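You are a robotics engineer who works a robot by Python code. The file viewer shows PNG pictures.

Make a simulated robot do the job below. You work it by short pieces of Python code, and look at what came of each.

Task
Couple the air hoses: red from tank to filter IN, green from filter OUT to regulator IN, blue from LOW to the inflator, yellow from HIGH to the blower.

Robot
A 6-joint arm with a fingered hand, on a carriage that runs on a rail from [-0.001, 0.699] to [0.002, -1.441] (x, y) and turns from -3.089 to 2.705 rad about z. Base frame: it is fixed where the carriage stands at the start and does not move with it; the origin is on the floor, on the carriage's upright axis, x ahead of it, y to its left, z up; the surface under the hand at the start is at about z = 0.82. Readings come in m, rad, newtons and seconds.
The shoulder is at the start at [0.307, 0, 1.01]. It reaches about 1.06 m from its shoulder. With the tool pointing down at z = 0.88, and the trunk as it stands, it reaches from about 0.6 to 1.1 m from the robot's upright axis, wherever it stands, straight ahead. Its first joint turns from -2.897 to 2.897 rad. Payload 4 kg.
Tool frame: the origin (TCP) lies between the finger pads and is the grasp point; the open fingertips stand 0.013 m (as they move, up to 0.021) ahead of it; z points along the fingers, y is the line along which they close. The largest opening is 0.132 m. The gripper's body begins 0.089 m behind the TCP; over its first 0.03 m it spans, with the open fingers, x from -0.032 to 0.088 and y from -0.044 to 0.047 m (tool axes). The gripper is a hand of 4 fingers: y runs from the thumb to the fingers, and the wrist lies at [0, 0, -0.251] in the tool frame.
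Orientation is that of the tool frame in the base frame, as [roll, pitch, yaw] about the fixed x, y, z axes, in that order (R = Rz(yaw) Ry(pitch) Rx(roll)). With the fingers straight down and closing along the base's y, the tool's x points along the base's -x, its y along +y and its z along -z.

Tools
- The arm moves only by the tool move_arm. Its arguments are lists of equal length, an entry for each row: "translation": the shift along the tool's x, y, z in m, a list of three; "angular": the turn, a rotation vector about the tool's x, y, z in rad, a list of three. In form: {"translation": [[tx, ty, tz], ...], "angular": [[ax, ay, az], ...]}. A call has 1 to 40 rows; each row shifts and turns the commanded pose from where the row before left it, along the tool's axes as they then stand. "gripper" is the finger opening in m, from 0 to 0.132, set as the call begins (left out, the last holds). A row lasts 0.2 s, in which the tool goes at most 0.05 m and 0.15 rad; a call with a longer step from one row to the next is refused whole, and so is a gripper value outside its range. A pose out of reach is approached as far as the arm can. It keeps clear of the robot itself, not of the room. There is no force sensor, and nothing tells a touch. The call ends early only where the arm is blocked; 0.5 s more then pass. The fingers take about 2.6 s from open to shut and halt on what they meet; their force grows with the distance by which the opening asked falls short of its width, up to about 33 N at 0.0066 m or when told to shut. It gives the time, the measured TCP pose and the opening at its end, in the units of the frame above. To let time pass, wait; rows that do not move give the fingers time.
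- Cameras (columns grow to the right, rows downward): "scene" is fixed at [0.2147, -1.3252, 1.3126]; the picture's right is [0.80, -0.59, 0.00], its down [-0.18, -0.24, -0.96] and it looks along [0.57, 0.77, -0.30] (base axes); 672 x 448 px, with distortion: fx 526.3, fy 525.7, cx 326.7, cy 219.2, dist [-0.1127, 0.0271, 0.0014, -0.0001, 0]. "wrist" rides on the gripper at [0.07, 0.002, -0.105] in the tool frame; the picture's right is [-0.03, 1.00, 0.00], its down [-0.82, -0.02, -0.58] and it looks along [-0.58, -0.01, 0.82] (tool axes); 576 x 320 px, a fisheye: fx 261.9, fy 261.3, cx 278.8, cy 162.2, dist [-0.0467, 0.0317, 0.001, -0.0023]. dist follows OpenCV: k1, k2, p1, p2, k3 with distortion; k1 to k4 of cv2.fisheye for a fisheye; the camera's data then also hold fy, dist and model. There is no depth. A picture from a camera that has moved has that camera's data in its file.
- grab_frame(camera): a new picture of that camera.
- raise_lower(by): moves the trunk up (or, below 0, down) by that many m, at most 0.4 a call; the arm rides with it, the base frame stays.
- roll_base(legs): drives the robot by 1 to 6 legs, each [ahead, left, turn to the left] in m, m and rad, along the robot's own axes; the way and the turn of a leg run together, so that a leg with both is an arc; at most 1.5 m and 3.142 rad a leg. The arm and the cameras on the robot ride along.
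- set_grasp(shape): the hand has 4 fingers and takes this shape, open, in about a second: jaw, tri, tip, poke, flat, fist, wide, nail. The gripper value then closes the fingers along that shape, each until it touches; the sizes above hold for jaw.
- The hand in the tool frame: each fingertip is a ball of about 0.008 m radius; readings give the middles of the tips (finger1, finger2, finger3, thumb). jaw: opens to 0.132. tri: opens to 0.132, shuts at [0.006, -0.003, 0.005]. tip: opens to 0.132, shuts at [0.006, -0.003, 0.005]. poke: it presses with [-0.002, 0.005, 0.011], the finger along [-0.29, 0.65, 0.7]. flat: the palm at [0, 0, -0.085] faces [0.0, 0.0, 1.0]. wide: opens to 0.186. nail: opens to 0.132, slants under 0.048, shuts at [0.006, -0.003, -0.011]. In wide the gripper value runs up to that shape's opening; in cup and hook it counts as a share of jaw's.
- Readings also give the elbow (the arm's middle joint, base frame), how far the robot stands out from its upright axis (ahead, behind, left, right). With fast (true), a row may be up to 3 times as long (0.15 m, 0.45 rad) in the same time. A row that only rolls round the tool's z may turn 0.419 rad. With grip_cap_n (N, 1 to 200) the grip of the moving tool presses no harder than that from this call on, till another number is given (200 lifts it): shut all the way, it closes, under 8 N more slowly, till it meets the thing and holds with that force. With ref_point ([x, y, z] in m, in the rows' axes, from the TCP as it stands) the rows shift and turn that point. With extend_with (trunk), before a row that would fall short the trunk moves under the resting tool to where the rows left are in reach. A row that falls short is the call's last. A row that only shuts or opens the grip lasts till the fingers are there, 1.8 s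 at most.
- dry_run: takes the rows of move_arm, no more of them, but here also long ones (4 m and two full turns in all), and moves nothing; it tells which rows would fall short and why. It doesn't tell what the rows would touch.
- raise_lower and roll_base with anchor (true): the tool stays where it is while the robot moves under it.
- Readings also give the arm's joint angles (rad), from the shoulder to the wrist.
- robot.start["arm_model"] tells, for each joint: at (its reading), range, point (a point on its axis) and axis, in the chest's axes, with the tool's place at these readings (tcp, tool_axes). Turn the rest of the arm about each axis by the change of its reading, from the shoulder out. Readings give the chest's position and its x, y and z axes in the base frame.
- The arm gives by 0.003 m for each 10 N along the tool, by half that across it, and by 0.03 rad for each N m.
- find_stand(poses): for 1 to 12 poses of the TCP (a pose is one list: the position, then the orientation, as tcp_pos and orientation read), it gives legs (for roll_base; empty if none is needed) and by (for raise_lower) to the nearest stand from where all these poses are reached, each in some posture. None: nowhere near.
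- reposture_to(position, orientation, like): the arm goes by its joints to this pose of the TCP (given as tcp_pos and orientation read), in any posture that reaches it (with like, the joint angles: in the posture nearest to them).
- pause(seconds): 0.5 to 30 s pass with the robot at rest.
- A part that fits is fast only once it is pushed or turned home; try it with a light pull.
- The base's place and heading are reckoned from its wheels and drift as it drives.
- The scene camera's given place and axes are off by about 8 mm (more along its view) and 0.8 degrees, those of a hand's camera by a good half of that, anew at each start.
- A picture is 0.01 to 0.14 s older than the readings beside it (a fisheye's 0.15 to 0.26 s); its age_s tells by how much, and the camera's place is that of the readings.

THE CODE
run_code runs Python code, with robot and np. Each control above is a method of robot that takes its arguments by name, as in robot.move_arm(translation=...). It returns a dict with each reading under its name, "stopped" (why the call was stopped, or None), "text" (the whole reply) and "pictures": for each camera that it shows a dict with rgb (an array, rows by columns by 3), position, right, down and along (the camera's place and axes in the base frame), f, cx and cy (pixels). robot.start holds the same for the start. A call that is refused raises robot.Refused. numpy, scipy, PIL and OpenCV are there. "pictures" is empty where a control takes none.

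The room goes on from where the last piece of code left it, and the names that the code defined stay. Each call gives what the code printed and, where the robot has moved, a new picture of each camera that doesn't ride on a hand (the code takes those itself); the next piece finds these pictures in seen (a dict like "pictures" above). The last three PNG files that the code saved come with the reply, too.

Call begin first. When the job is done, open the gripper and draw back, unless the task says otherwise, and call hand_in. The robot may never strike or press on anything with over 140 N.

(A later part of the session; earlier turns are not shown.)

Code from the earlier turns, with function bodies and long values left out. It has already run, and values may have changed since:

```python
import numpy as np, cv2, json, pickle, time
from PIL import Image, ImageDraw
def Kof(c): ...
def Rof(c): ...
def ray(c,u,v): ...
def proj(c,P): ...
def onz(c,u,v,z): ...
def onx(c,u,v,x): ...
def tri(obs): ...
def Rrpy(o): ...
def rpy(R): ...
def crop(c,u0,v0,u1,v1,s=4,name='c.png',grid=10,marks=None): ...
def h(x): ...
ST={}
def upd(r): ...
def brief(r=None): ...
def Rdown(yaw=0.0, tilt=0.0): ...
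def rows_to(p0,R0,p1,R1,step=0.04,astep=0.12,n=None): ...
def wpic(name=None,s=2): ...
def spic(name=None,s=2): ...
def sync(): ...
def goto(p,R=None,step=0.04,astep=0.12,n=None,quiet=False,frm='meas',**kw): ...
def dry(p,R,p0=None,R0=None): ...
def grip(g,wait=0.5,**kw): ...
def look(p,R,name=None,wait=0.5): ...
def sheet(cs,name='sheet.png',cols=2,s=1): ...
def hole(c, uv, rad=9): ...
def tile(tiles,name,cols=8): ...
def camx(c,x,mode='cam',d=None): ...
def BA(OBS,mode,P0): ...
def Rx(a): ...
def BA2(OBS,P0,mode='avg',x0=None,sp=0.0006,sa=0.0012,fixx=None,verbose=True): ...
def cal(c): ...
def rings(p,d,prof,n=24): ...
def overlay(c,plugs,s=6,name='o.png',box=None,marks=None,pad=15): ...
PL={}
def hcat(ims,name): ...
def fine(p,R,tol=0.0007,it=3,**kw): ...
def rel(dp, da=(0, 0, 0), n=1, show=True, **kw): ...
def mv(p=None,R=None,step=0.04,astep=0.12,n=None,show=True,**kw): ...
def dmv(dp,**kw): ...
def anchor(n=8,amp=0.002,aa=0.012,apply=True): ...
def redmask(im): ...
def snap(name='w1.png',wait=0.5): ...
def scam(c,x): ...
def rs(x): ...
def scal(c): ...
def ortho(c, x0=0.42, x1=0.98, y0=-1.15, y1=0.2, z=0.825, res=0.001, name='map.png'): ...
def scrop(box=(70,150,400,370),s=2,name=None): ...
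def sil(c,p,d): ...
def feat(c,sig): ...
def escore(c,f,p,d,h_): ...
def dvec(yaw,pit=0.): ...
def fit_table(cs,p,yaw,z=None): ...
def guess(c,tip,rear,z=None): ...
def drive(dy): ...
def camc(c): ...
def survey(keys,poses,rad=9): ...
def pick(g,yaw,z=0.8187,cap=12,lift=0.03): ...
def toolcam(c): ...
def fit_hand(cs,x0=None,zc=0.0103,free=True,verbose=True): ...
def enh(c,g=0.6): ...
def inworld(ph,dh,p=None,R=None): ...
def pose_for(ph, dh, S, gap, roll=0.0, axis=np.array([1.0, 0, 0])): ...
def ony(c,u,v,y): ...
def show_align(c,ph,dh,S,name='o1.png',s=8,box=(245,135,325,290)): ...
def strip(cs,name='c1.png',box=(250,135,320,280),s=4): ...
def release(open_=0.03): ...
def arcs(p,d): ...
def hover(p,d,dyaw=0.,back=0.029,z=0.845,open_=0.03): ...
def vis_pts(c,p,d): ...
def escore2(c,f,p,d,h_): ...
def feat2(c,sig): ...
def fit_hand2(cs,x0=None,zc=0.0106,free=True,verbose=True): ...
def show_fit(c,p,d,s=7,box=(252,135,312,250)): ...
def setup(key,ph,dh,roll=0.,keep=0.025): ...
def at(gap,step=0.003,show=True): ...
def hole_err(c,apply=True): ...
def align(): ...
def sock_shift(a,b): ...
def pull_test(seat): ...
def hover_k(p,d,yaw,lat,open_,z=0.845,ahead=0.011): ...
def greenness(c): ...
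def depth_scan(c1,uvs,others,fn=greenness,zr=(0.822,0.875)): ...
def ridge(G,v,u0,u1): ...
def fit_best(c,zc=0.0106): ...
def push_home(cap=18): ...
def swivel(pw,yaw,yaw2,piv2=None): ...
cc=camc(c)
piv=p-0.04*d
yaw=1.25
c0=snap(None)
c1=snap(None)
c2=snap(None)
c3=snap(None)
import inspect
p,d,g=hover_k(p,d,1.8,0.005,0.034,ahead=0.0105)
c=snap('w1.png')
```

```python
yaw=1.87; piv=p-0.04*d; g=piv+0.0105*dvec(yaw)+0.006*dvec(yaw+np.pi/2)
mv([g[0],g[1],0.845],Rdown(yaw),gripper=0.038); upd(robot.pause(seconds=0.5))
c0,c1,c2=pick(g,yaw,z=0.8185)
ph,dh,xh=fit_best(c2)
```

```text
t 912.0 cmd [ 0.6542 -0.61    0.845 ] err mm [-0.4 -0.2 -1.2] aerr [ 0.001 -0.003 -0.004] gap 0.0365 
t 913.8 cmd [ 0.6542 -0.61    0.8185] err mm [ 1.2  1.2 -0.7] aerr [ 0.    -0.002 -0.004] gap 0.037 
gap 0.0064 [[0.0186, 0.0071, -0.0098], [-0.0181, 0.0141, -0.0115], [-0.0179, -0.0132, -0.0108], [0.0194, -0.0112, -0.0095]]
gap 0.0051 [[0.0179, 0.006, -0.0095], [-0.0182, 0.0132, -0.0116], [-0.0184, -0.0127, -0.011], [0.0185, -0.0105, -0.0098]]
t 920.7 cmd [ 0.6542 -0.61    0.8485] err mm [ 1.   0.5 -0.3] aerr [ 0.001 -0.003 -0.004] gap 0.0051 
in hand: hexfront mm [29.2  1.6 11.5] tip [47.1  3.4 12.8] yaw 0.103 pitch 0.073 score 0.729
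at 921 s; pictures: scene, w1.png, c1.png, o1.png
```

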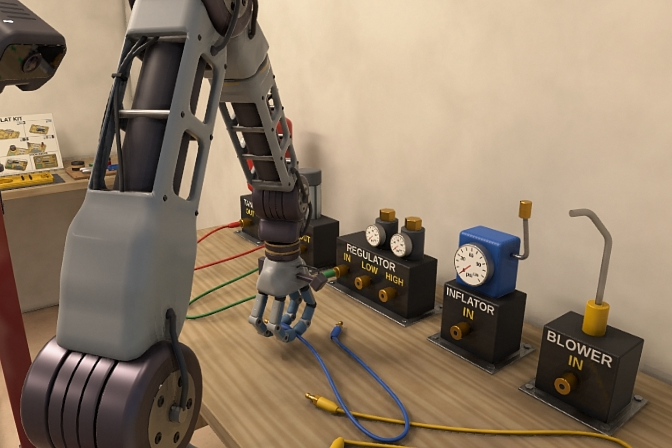

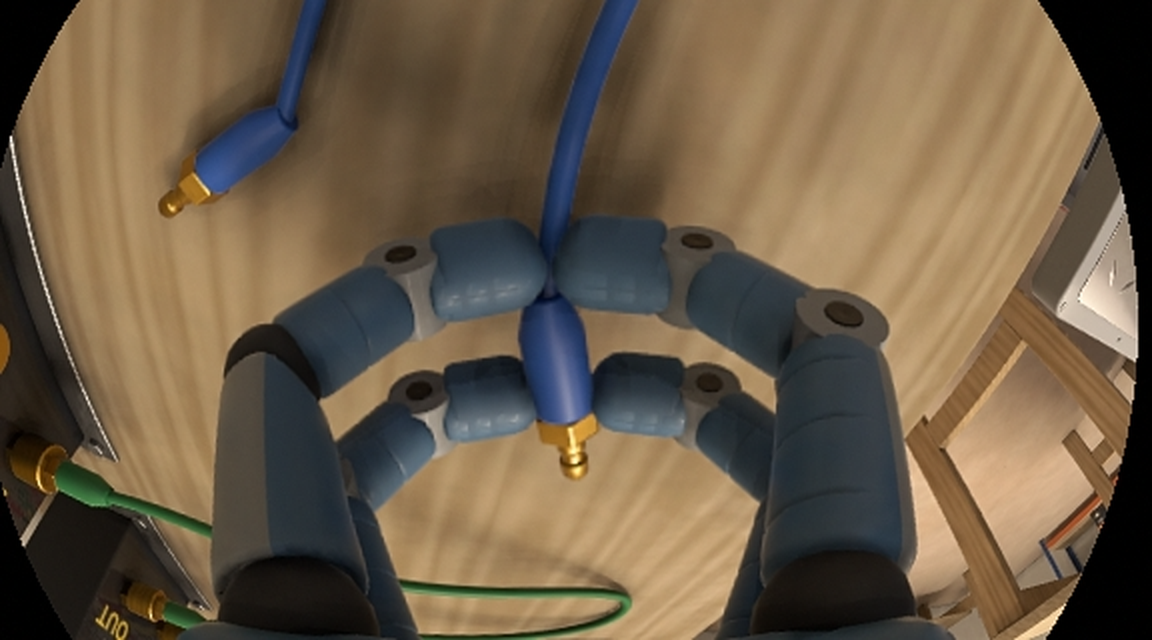

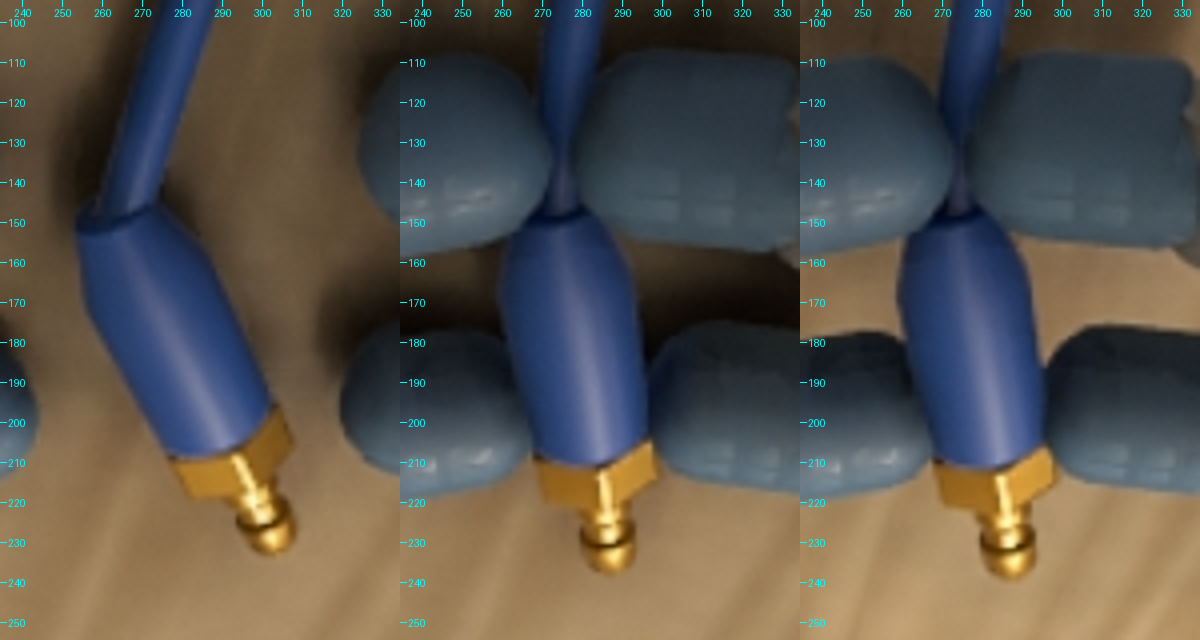

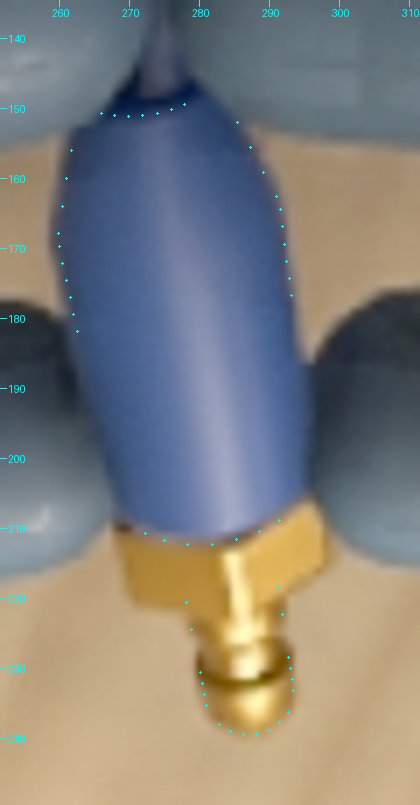

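```python
mv([0.665,-0.60,0.93],Rdown(1.8),step=0.012); s1=spic()
mv([0.68,-0.59,1.0],Rdown(1.7),step=0.012); c=snap('w1.png'); s2=spic()
def scr(sc,box=(170,200,520,448),s=3): 
    return Image.fromarray(sc['rgb']).crop(box).resize(((box[2]-box[0])*s,(box[3]-box[1])*s),Image.BICUBIC)
scr(s2).save('s1.png')
```

```text
t 922.9 cmd [ 0.665 -0.6    0.93 ] err mm [-0.3  0.7  1. ] aerr [-0.002 -0.002  0.002] gap 0.005 
t 925.0 cmd [ 0.68 -0.59  1.  ] err mm [ 0.   2.  -0.9] aerr [ 0.003 -0.002 -0.001] gap 0.005
at 925 s; pictures: scene, w1.png, s1.png
```

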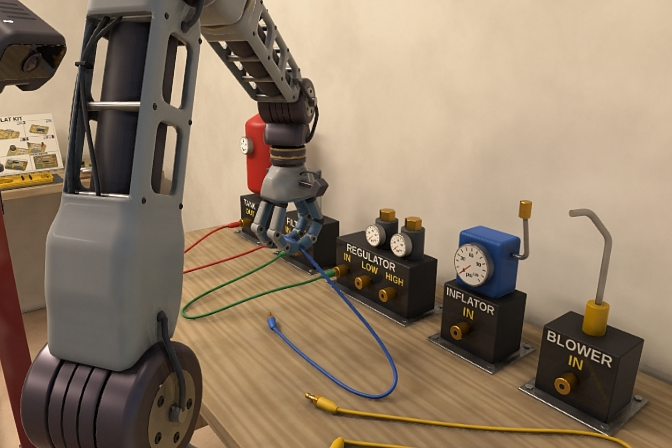

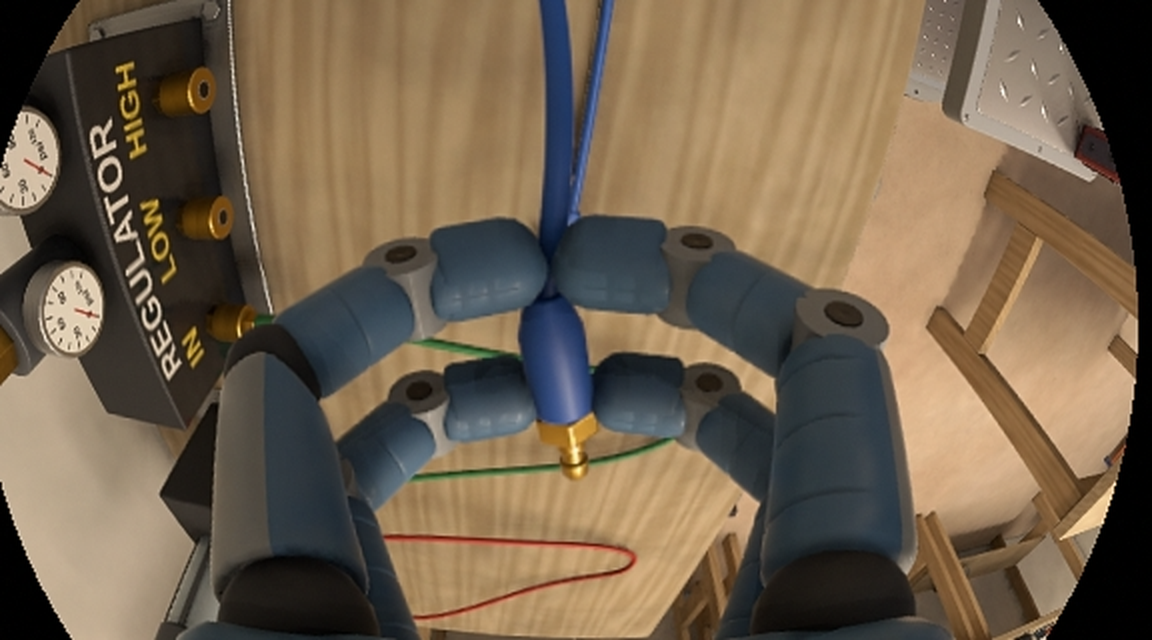

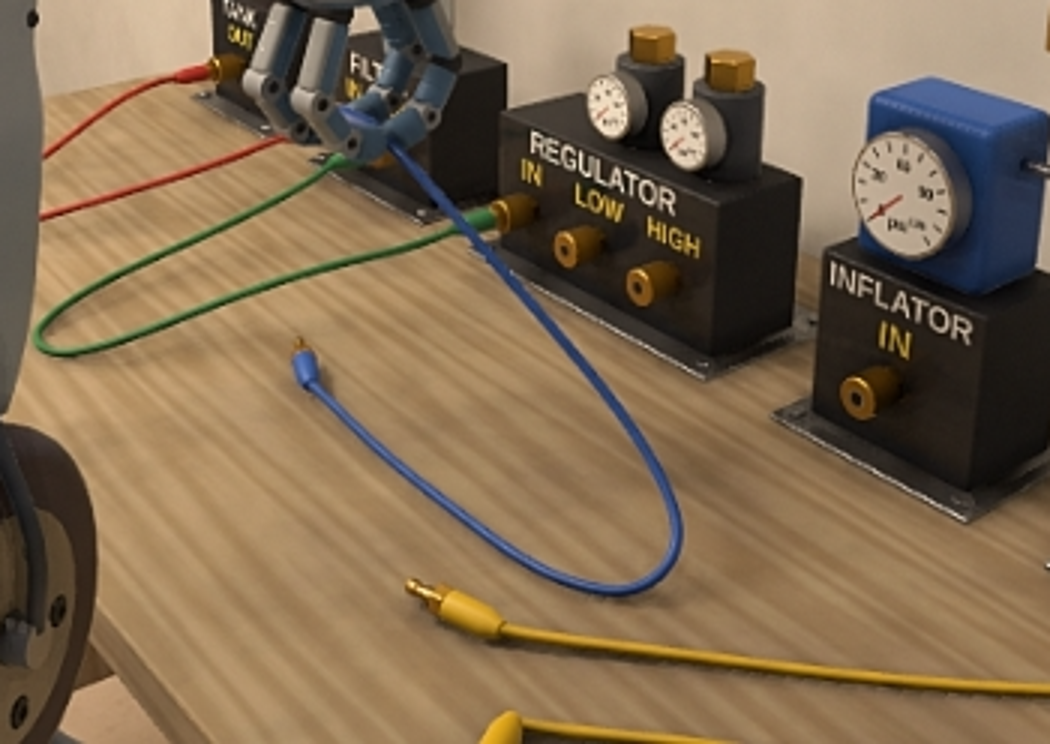

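```python
mv([0.70,-0.60,1.01],Rdown(0.9),step=0.01,astep=0.07); s1=spic()
mv([0.74,-0.62,1.01],Rdown(0.0),step=0.01,astep=0.07); c=snap('w1.png'); s2=spic()
hcat([scr(s1,s=2),scr(s2,s=2)],'s1.png')
```

```text
t 928.3 cmd [ 0.7  -0.6   1.01] err mm [ 0.7 -0.1 -1.7] aerr [ 0.003  0.    -0.002] gap 0.005 
t 931.4 cmd [ 0.74 -0.62  1.01] err mm [ 0.   0.9 -1. ] aerr [ 0.002 -0.001 -0.004] gap 0.0049
at 933 s; pictures: scene, w1.png, s1.png
```

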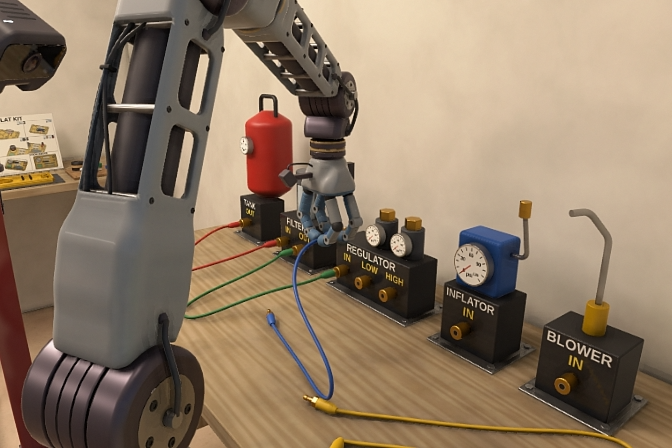

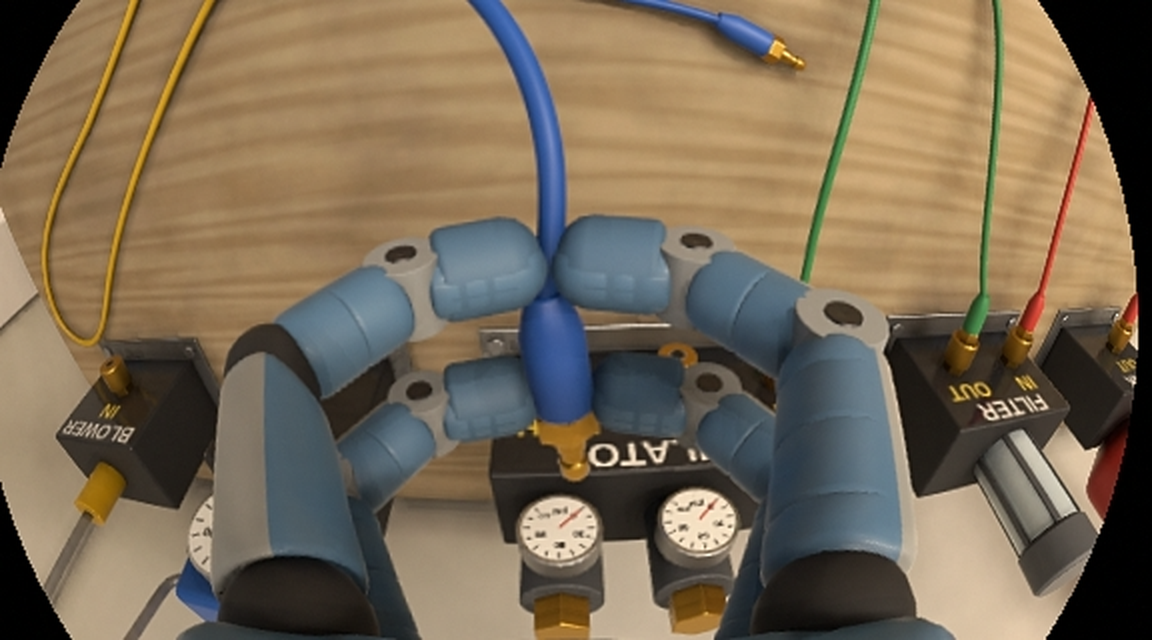

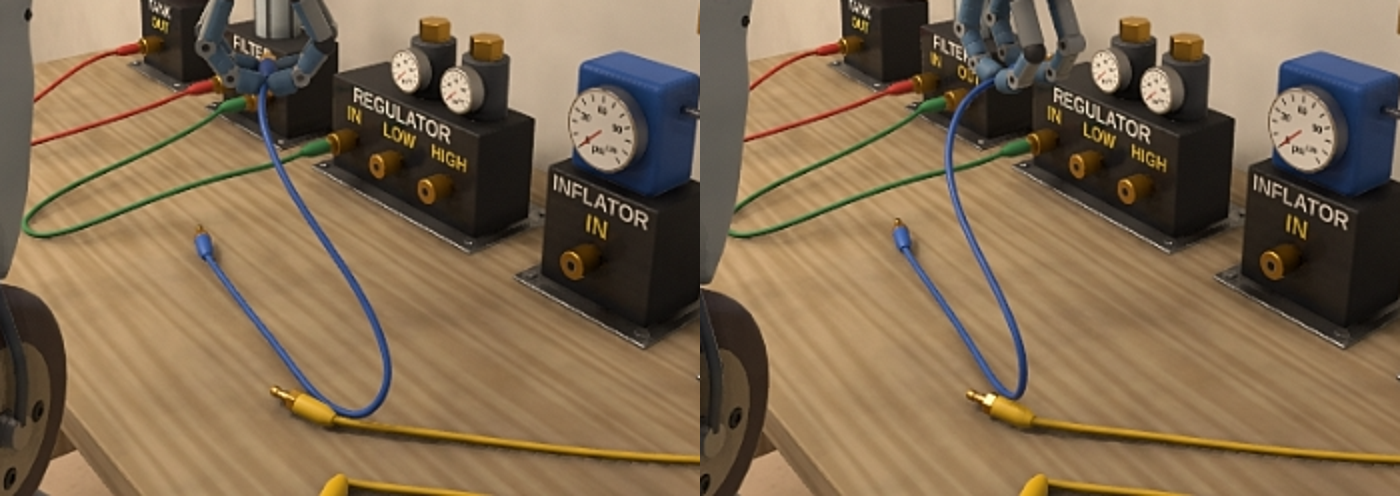

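```python
mv([0.75,-0.60,1.08],Rdown(0.0),step=0.01); s1=spic()
mv([0.76,-0.60,1.15],Rdown(0.0),step=0.01); c=snap('w1.png'); s2=spic()
hcat([scr(s1,box=(170,130,520,448),s=2),scr(s2,box=(170,130,520,448),s=2)],'s1.png')
```

```text
t 938.2 cmd [ 0.75 -0.6   1.08] err mm [-0.7  1.1 -2.3] aerr [ 0.002 -0.001 -0.004] gap 0.0049 
t 940.4 cmd [ 0.76 -0.6   1.15] err mm [ 1.   0.3 -2.1] aerr [ 0.004 -0.001 -0.004] gap 0.0049
at 942 s; pictures: scene, w1.png, s1.png
```

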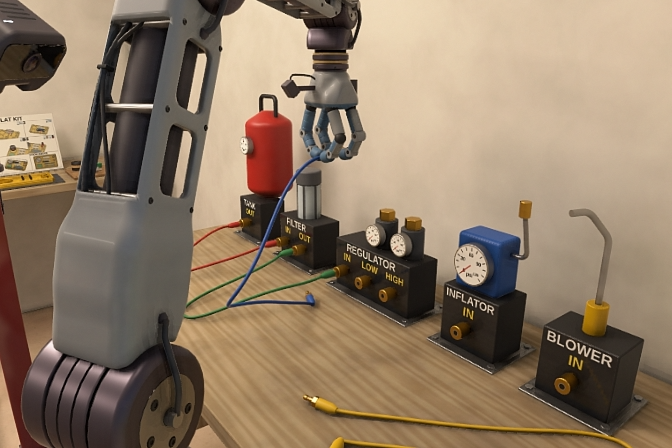

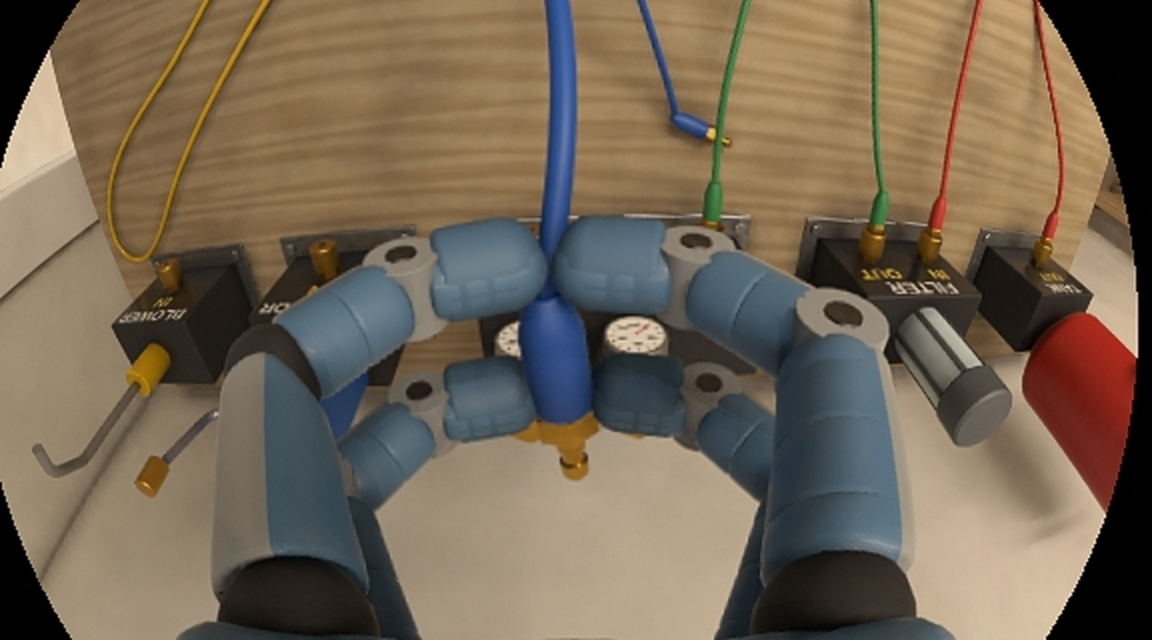

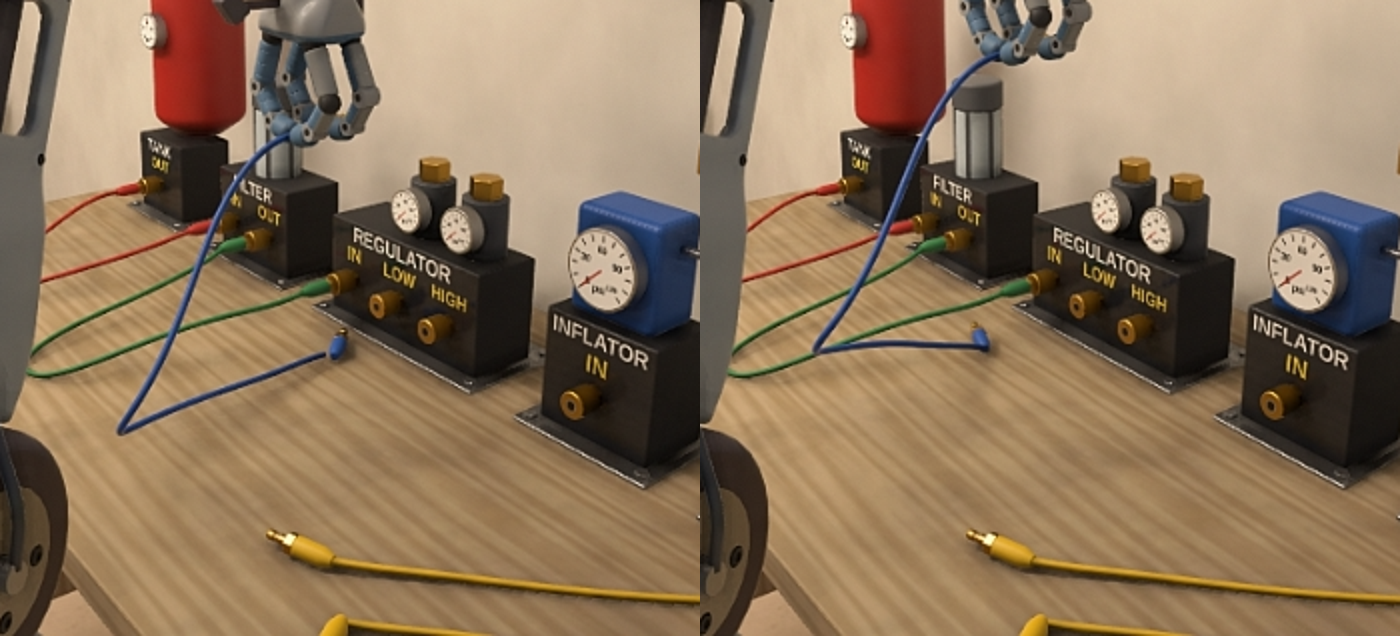

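```python
mv([0.80,-0.70,1.15],Rdown(0.0),step=0.01); s1=spic()
mv([0.80,-0.78,1.15],Rdown(0.0),step=0.01); c=snap('w1.png'); s2=spic()
hcat([scr(s1,box=(170,130,520,448),s=2),scr(s2,box=(170,130,520,448),s=2)],'s1.png')
```

```text
t 945.3 cmd [ 0.8  -0.7   1.15] err mm [ 0.5  0.4 -1.3] aerr [-0.004  0.004 -0.001] gap 0.0049 
t 947.3 cmd [ 0.8  -0.78  1.15] err mm [ 0.7 -0.4 -2.4] aerr [-0.002  0.004 -0.001] gap 0.005
at 949 s; pictures: scene, w1.png, s1.png
```

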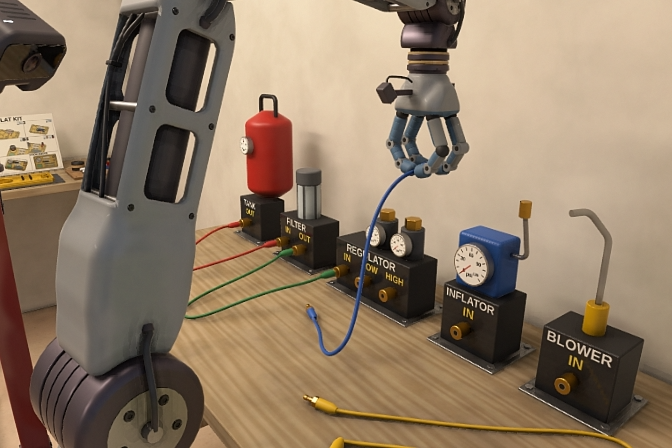

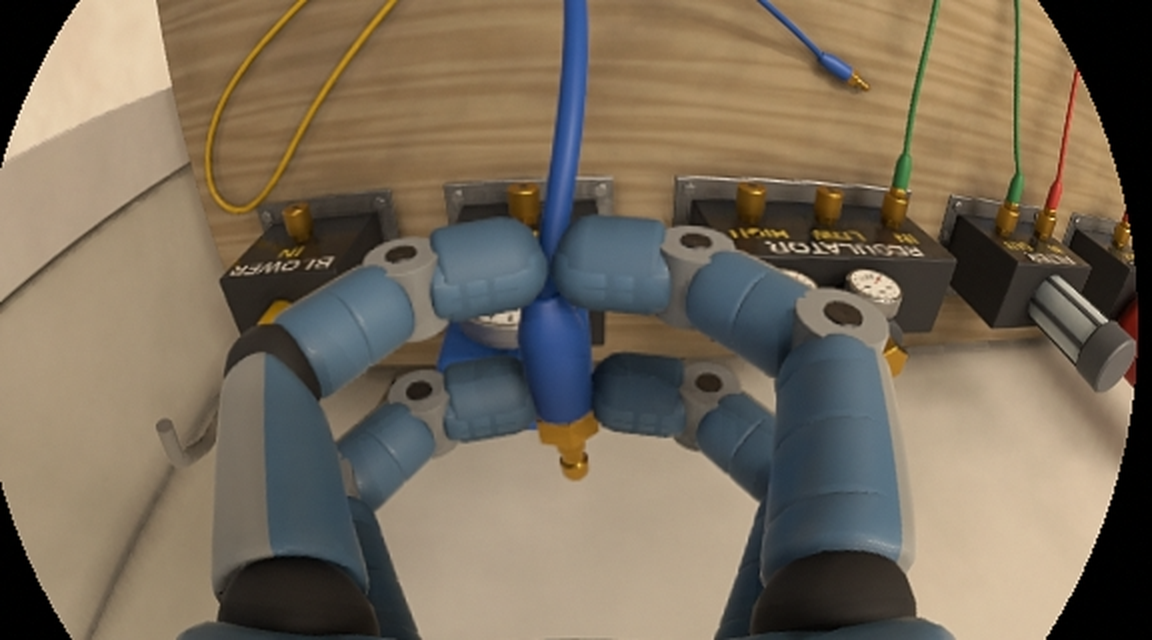

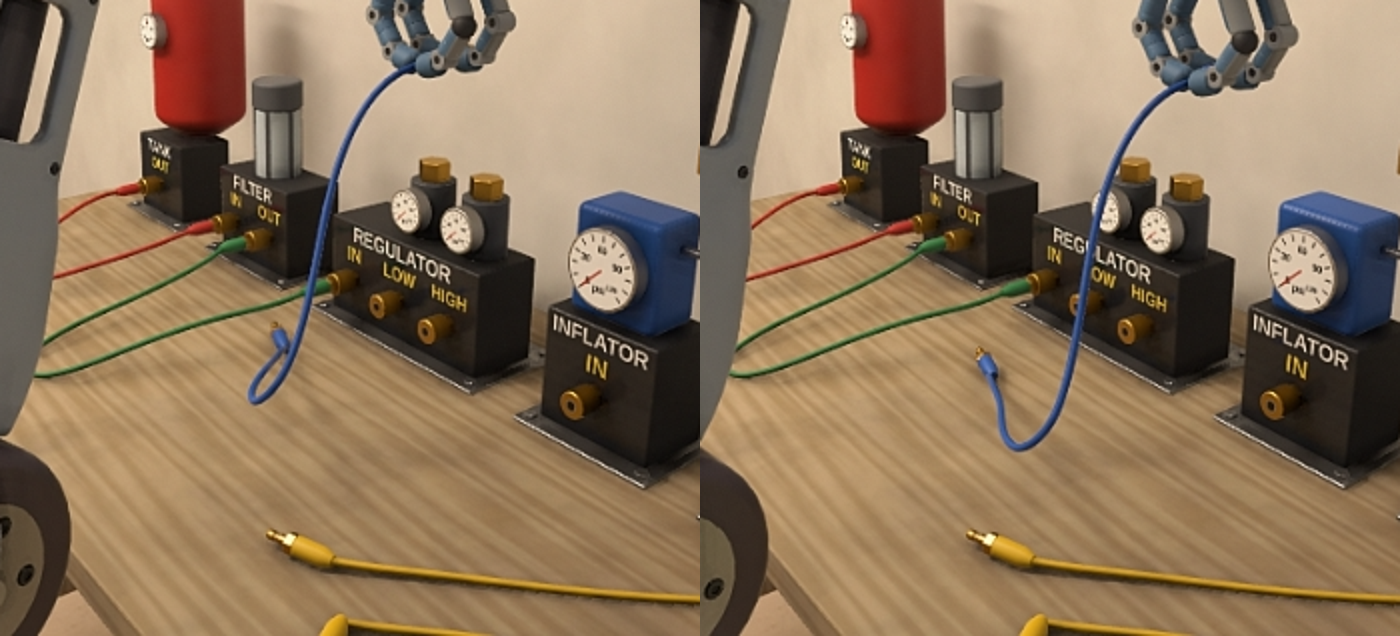

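```python
mv([0.78,-0.76,1.22],Rdown(0.0),step=0.007); s1=spic()
mv([0.78,-0.76,1.27],Rdown(0.0),step=0.007); c=snap('w1.png',wait=1.0); s2=spic()
hcat([scr(s1,box=(170,100,520,448),s=2),scr(s2,box=(170,100,520,448),s=2)],'s1.png')
```

```text
t 951.8 cmd [ 0.78 -0.76  1.22] err mm [1.  0.4 0.2] aerr [-0.004  0.004 -0.001] gap 0.005 
t 953.8 cmd [ 0.78 -0.76  1.27] err mm [-0.5  0.5  1.1] aerr [-0.004  0.004 -0.001] gap 0.005
at 956 s; pictures: scene, w1.png, s1.png
```

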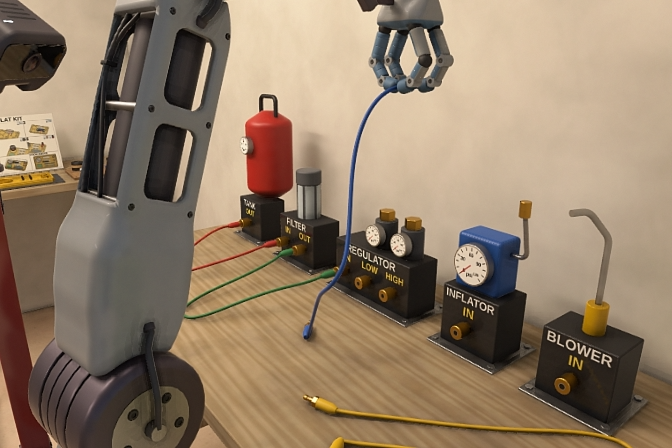

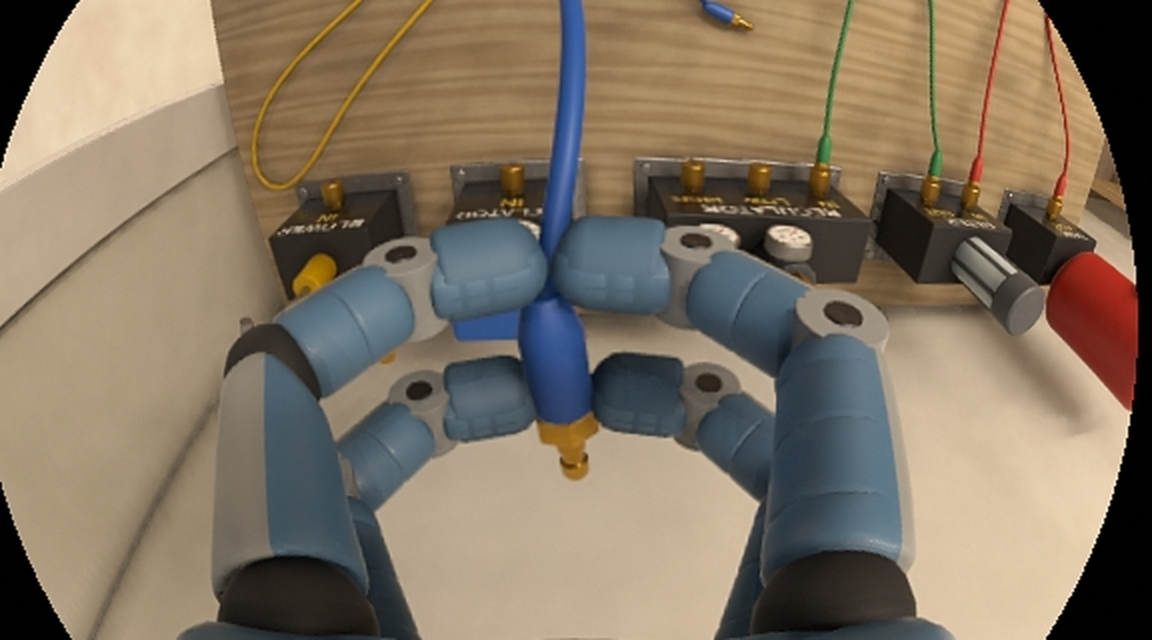

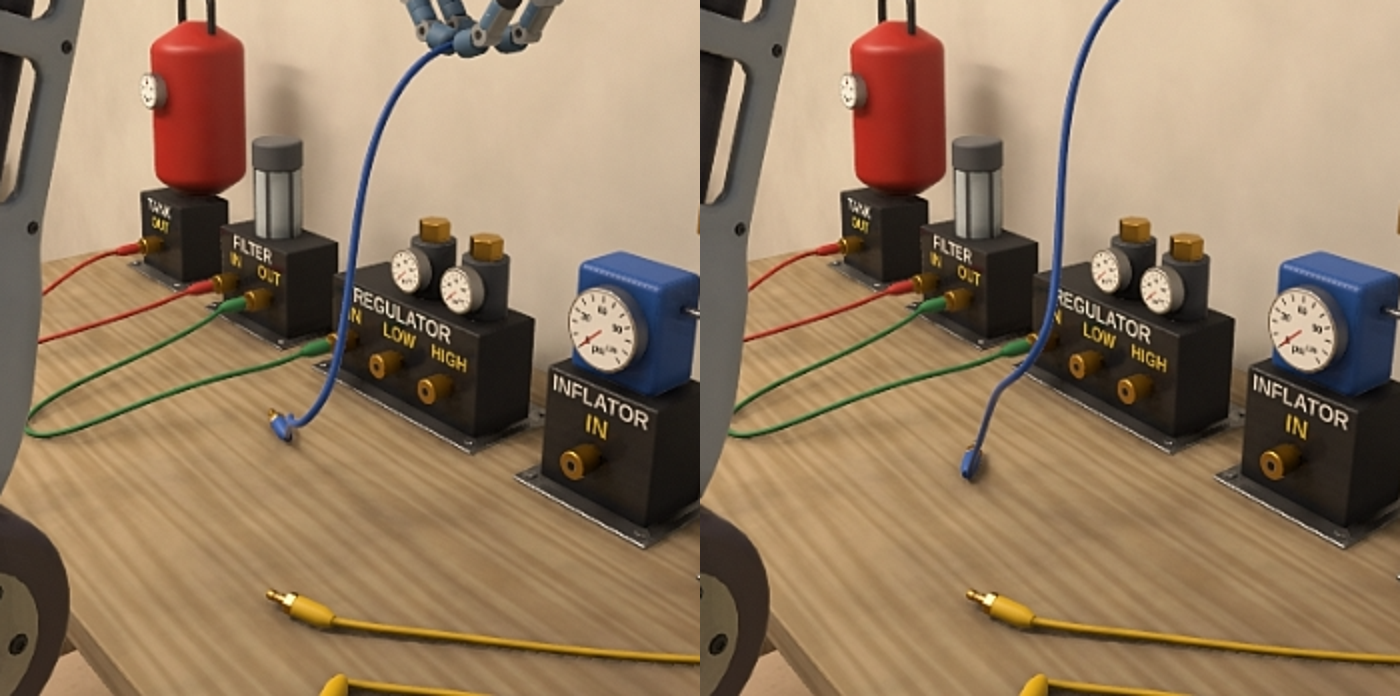

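```python
mv([0.79,-0.75,1.31],Rdown(0.0),step=0.005); s1=spic()
mv([0.80,-0.75,1.35],Rdown(0.0),step=0.005); c=snap('w1.png',wait=1.0); s2=spic()
hcat([scr(s1,box=(170,100,520,448),s=2),scr(s2,box=(170,100,520,448),s=2)],'s1.png')
```

```text
t 961.2 cmd [ 0.79 -0.75  1.31] err mm [ 0.7  1.3 -1.6] aerr [-0.004  0.004 -0.001] gap 0.005 
t 963.5 cmd [ 0.8  -0.75  1.35] err mm [-0.4 -0.5 -7.3] aerr [ 0.004 -0.003 -0.003] gap 0.005
at 965 s; pictures: scene, w1.png, s1.png
```

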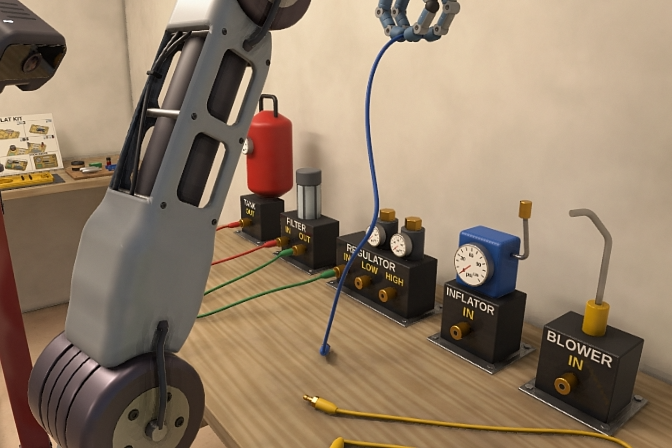

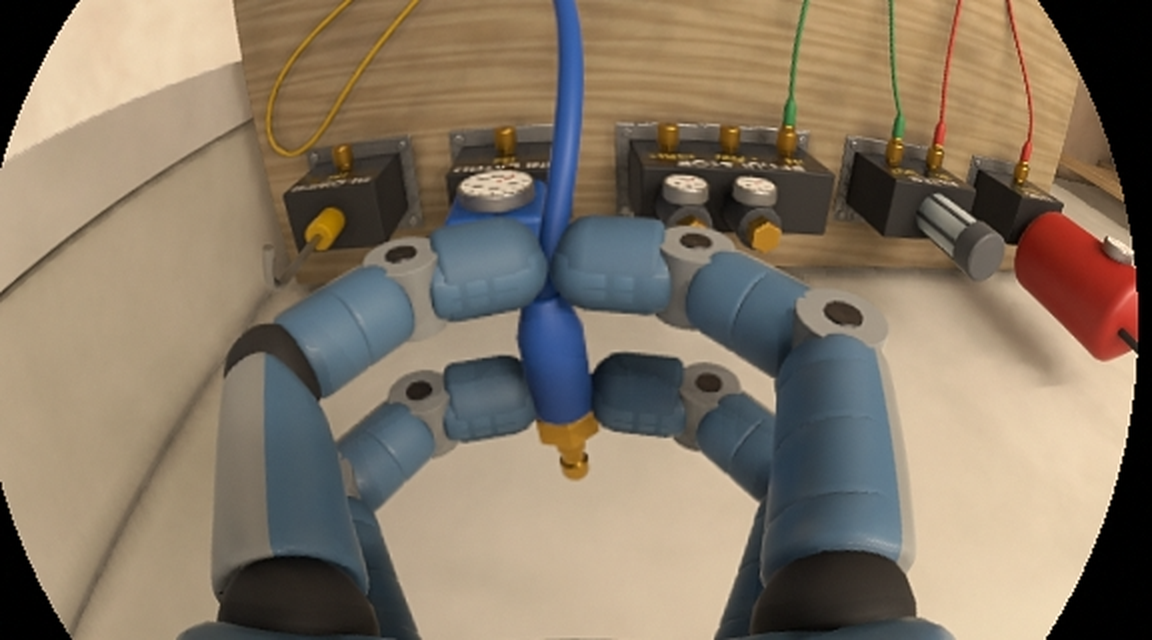

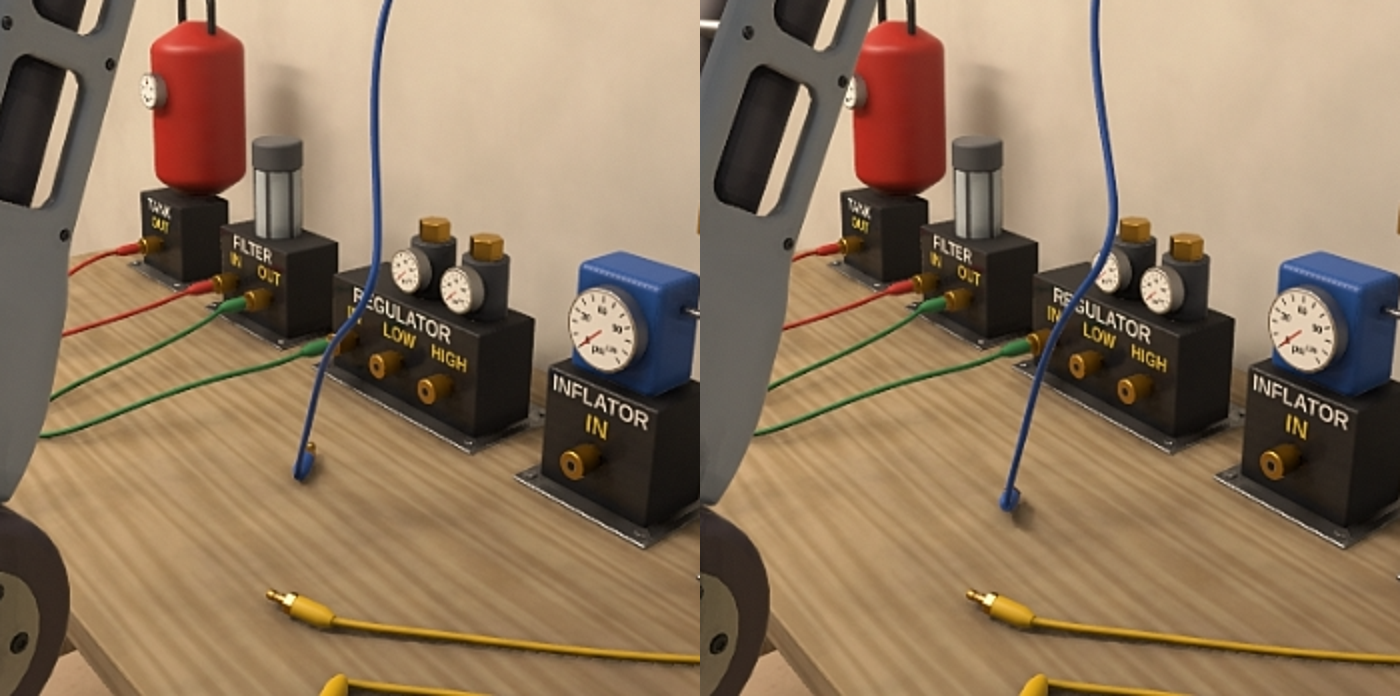

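```python
print(ST['r']['text'][:600]); print(ST['p'],ST['cp'])
sync()
mv([0.77,-0.76,1.355],Rdown(-0.45),step=0.005,astep=0.04); s1=spic()
mv([0.76,-0.77,1.36],Rdown(-0.9),step=0.005,astep=0.04); c=snap('w1.png',wait=1.0); s2=spic()
hcat([scr(s1,box=(170,100,520,448),s=2),scr(s2,box=(170,100,520,448),s=2)],'s1.png')
```

```text
clock: 964.6
tcp_pos: [0.7996, -0.7503, 1.3427]
orientation: [3.138, 0.003, 3.139]
finger_gap: 0.005
shape: nail
fingertips: [[0.018, 0.0063, -0.0104], [-0.0182, 0.0132, -0.0116], [-0.0184, -0.0127, -0.011], [0.0185, -0.0105, -0.0098]]
joint angles: [-0.222, 0.349, 0.0, 0.777, 0.002, 2.012, -1.33]
elbow: [0.4844, -0.8239, 1.3951]
trunk travel left (down, up): [-0.325, 0.303]
robot x, y, heading: [0.0011, -0.8751, 0.021]
stands out: [0.851, 0.3, 1.805, 0.799]
chest position: [0.308, -0.8693, 1.0111]
chest axes: [[0.9999, 0.0163, 0.0], [-0.0163, 0.9999, 0.0], [0.0, 0.0, 1.0]]
[ 0.7996 -0.7503  1.3427] [ 0.8  -0.75  1.35]
t 968.0 cmd [ 0.77  -0.76   1.355] err mm [-2.6  0.8 -0.7] aerr [-0.001 -0.004 -0.002] gap 0.005 
t 971.0 cmd [ 0.76 -0.77  1.36] err mm [-1.  -0.5 -0.8] aerr [-0.004 -0.001  0.002] gap 0.005
at 972 s; pictures: scene, w1.png, s1.png
```

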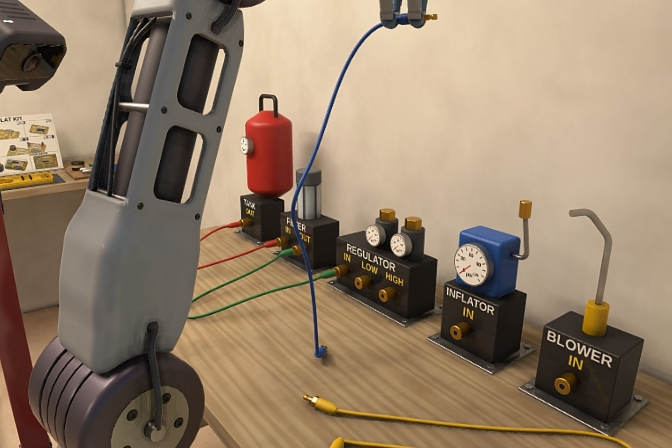

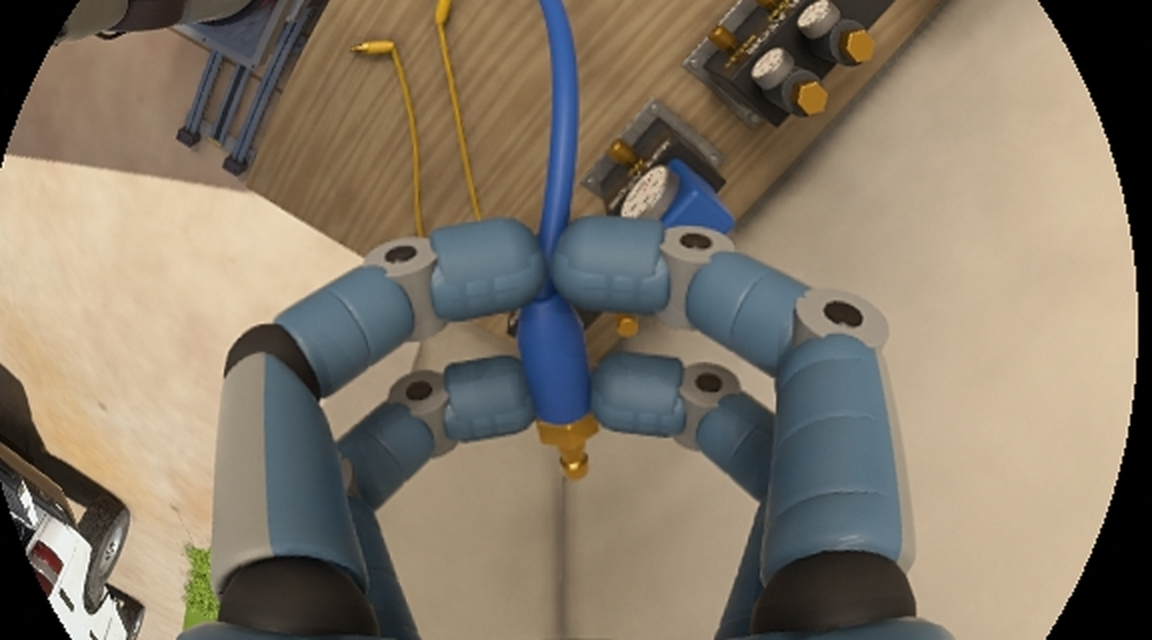

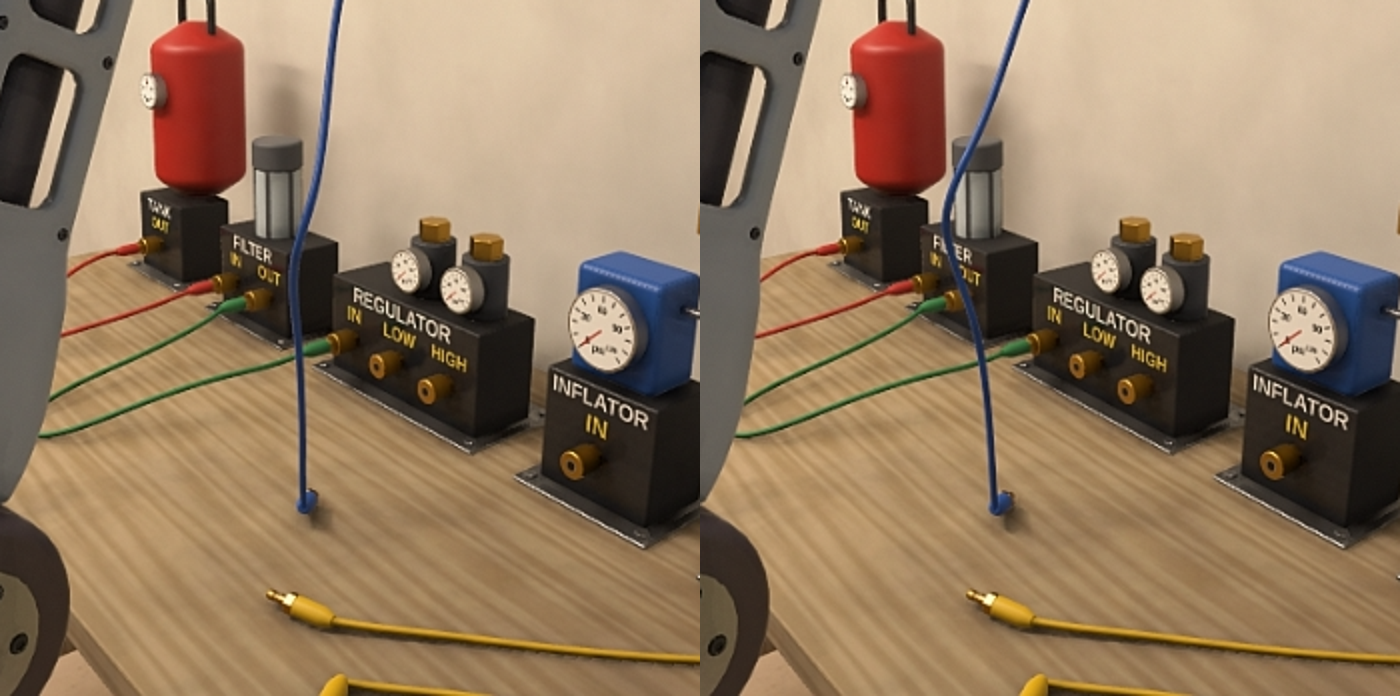

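```python
mv([0.765,-0.80,1.375],Rdown(-1.0),step=0.004,astep=0.04); 
mv([0.77,-0.84,1.365],Rdown(-1.0),step=0.004,astep=0.04); upd(robot.pause(seconds=1.0)); s1=spic()
mv([0.80,-0.83,1.27],Rdown(-0.9),step=0.007,astep=0.04); c=snap('w1.png'); s2=spic()
hcat([scr(s1,box=(170,100,520,448),s=2),scr(s2,box=(170,100,520,448),s=2)],'s1.png')
```

```text
t 972.9 cmd [ 0.765 -0.8    1.375] err mm [ -5.8  19.7 -12.5] aerr [ 0.002 -0.008  0.068] gap 0.005 
t 975.6 cmd [ 0.77  -0.84   1.365] err mm [ -2.5  21.1 -12.7] aerr [ 0.002 -0.008  0.068] gap 0.005 
t 980.5 cmd [ 0.8  -0.83  1.27] err mm [ -2.3  23.4 -12.2] aerr [-0.002 -0.017  0.064] gap 0.005
at 981 s; pictures: scene, w1.png, s1.png
```

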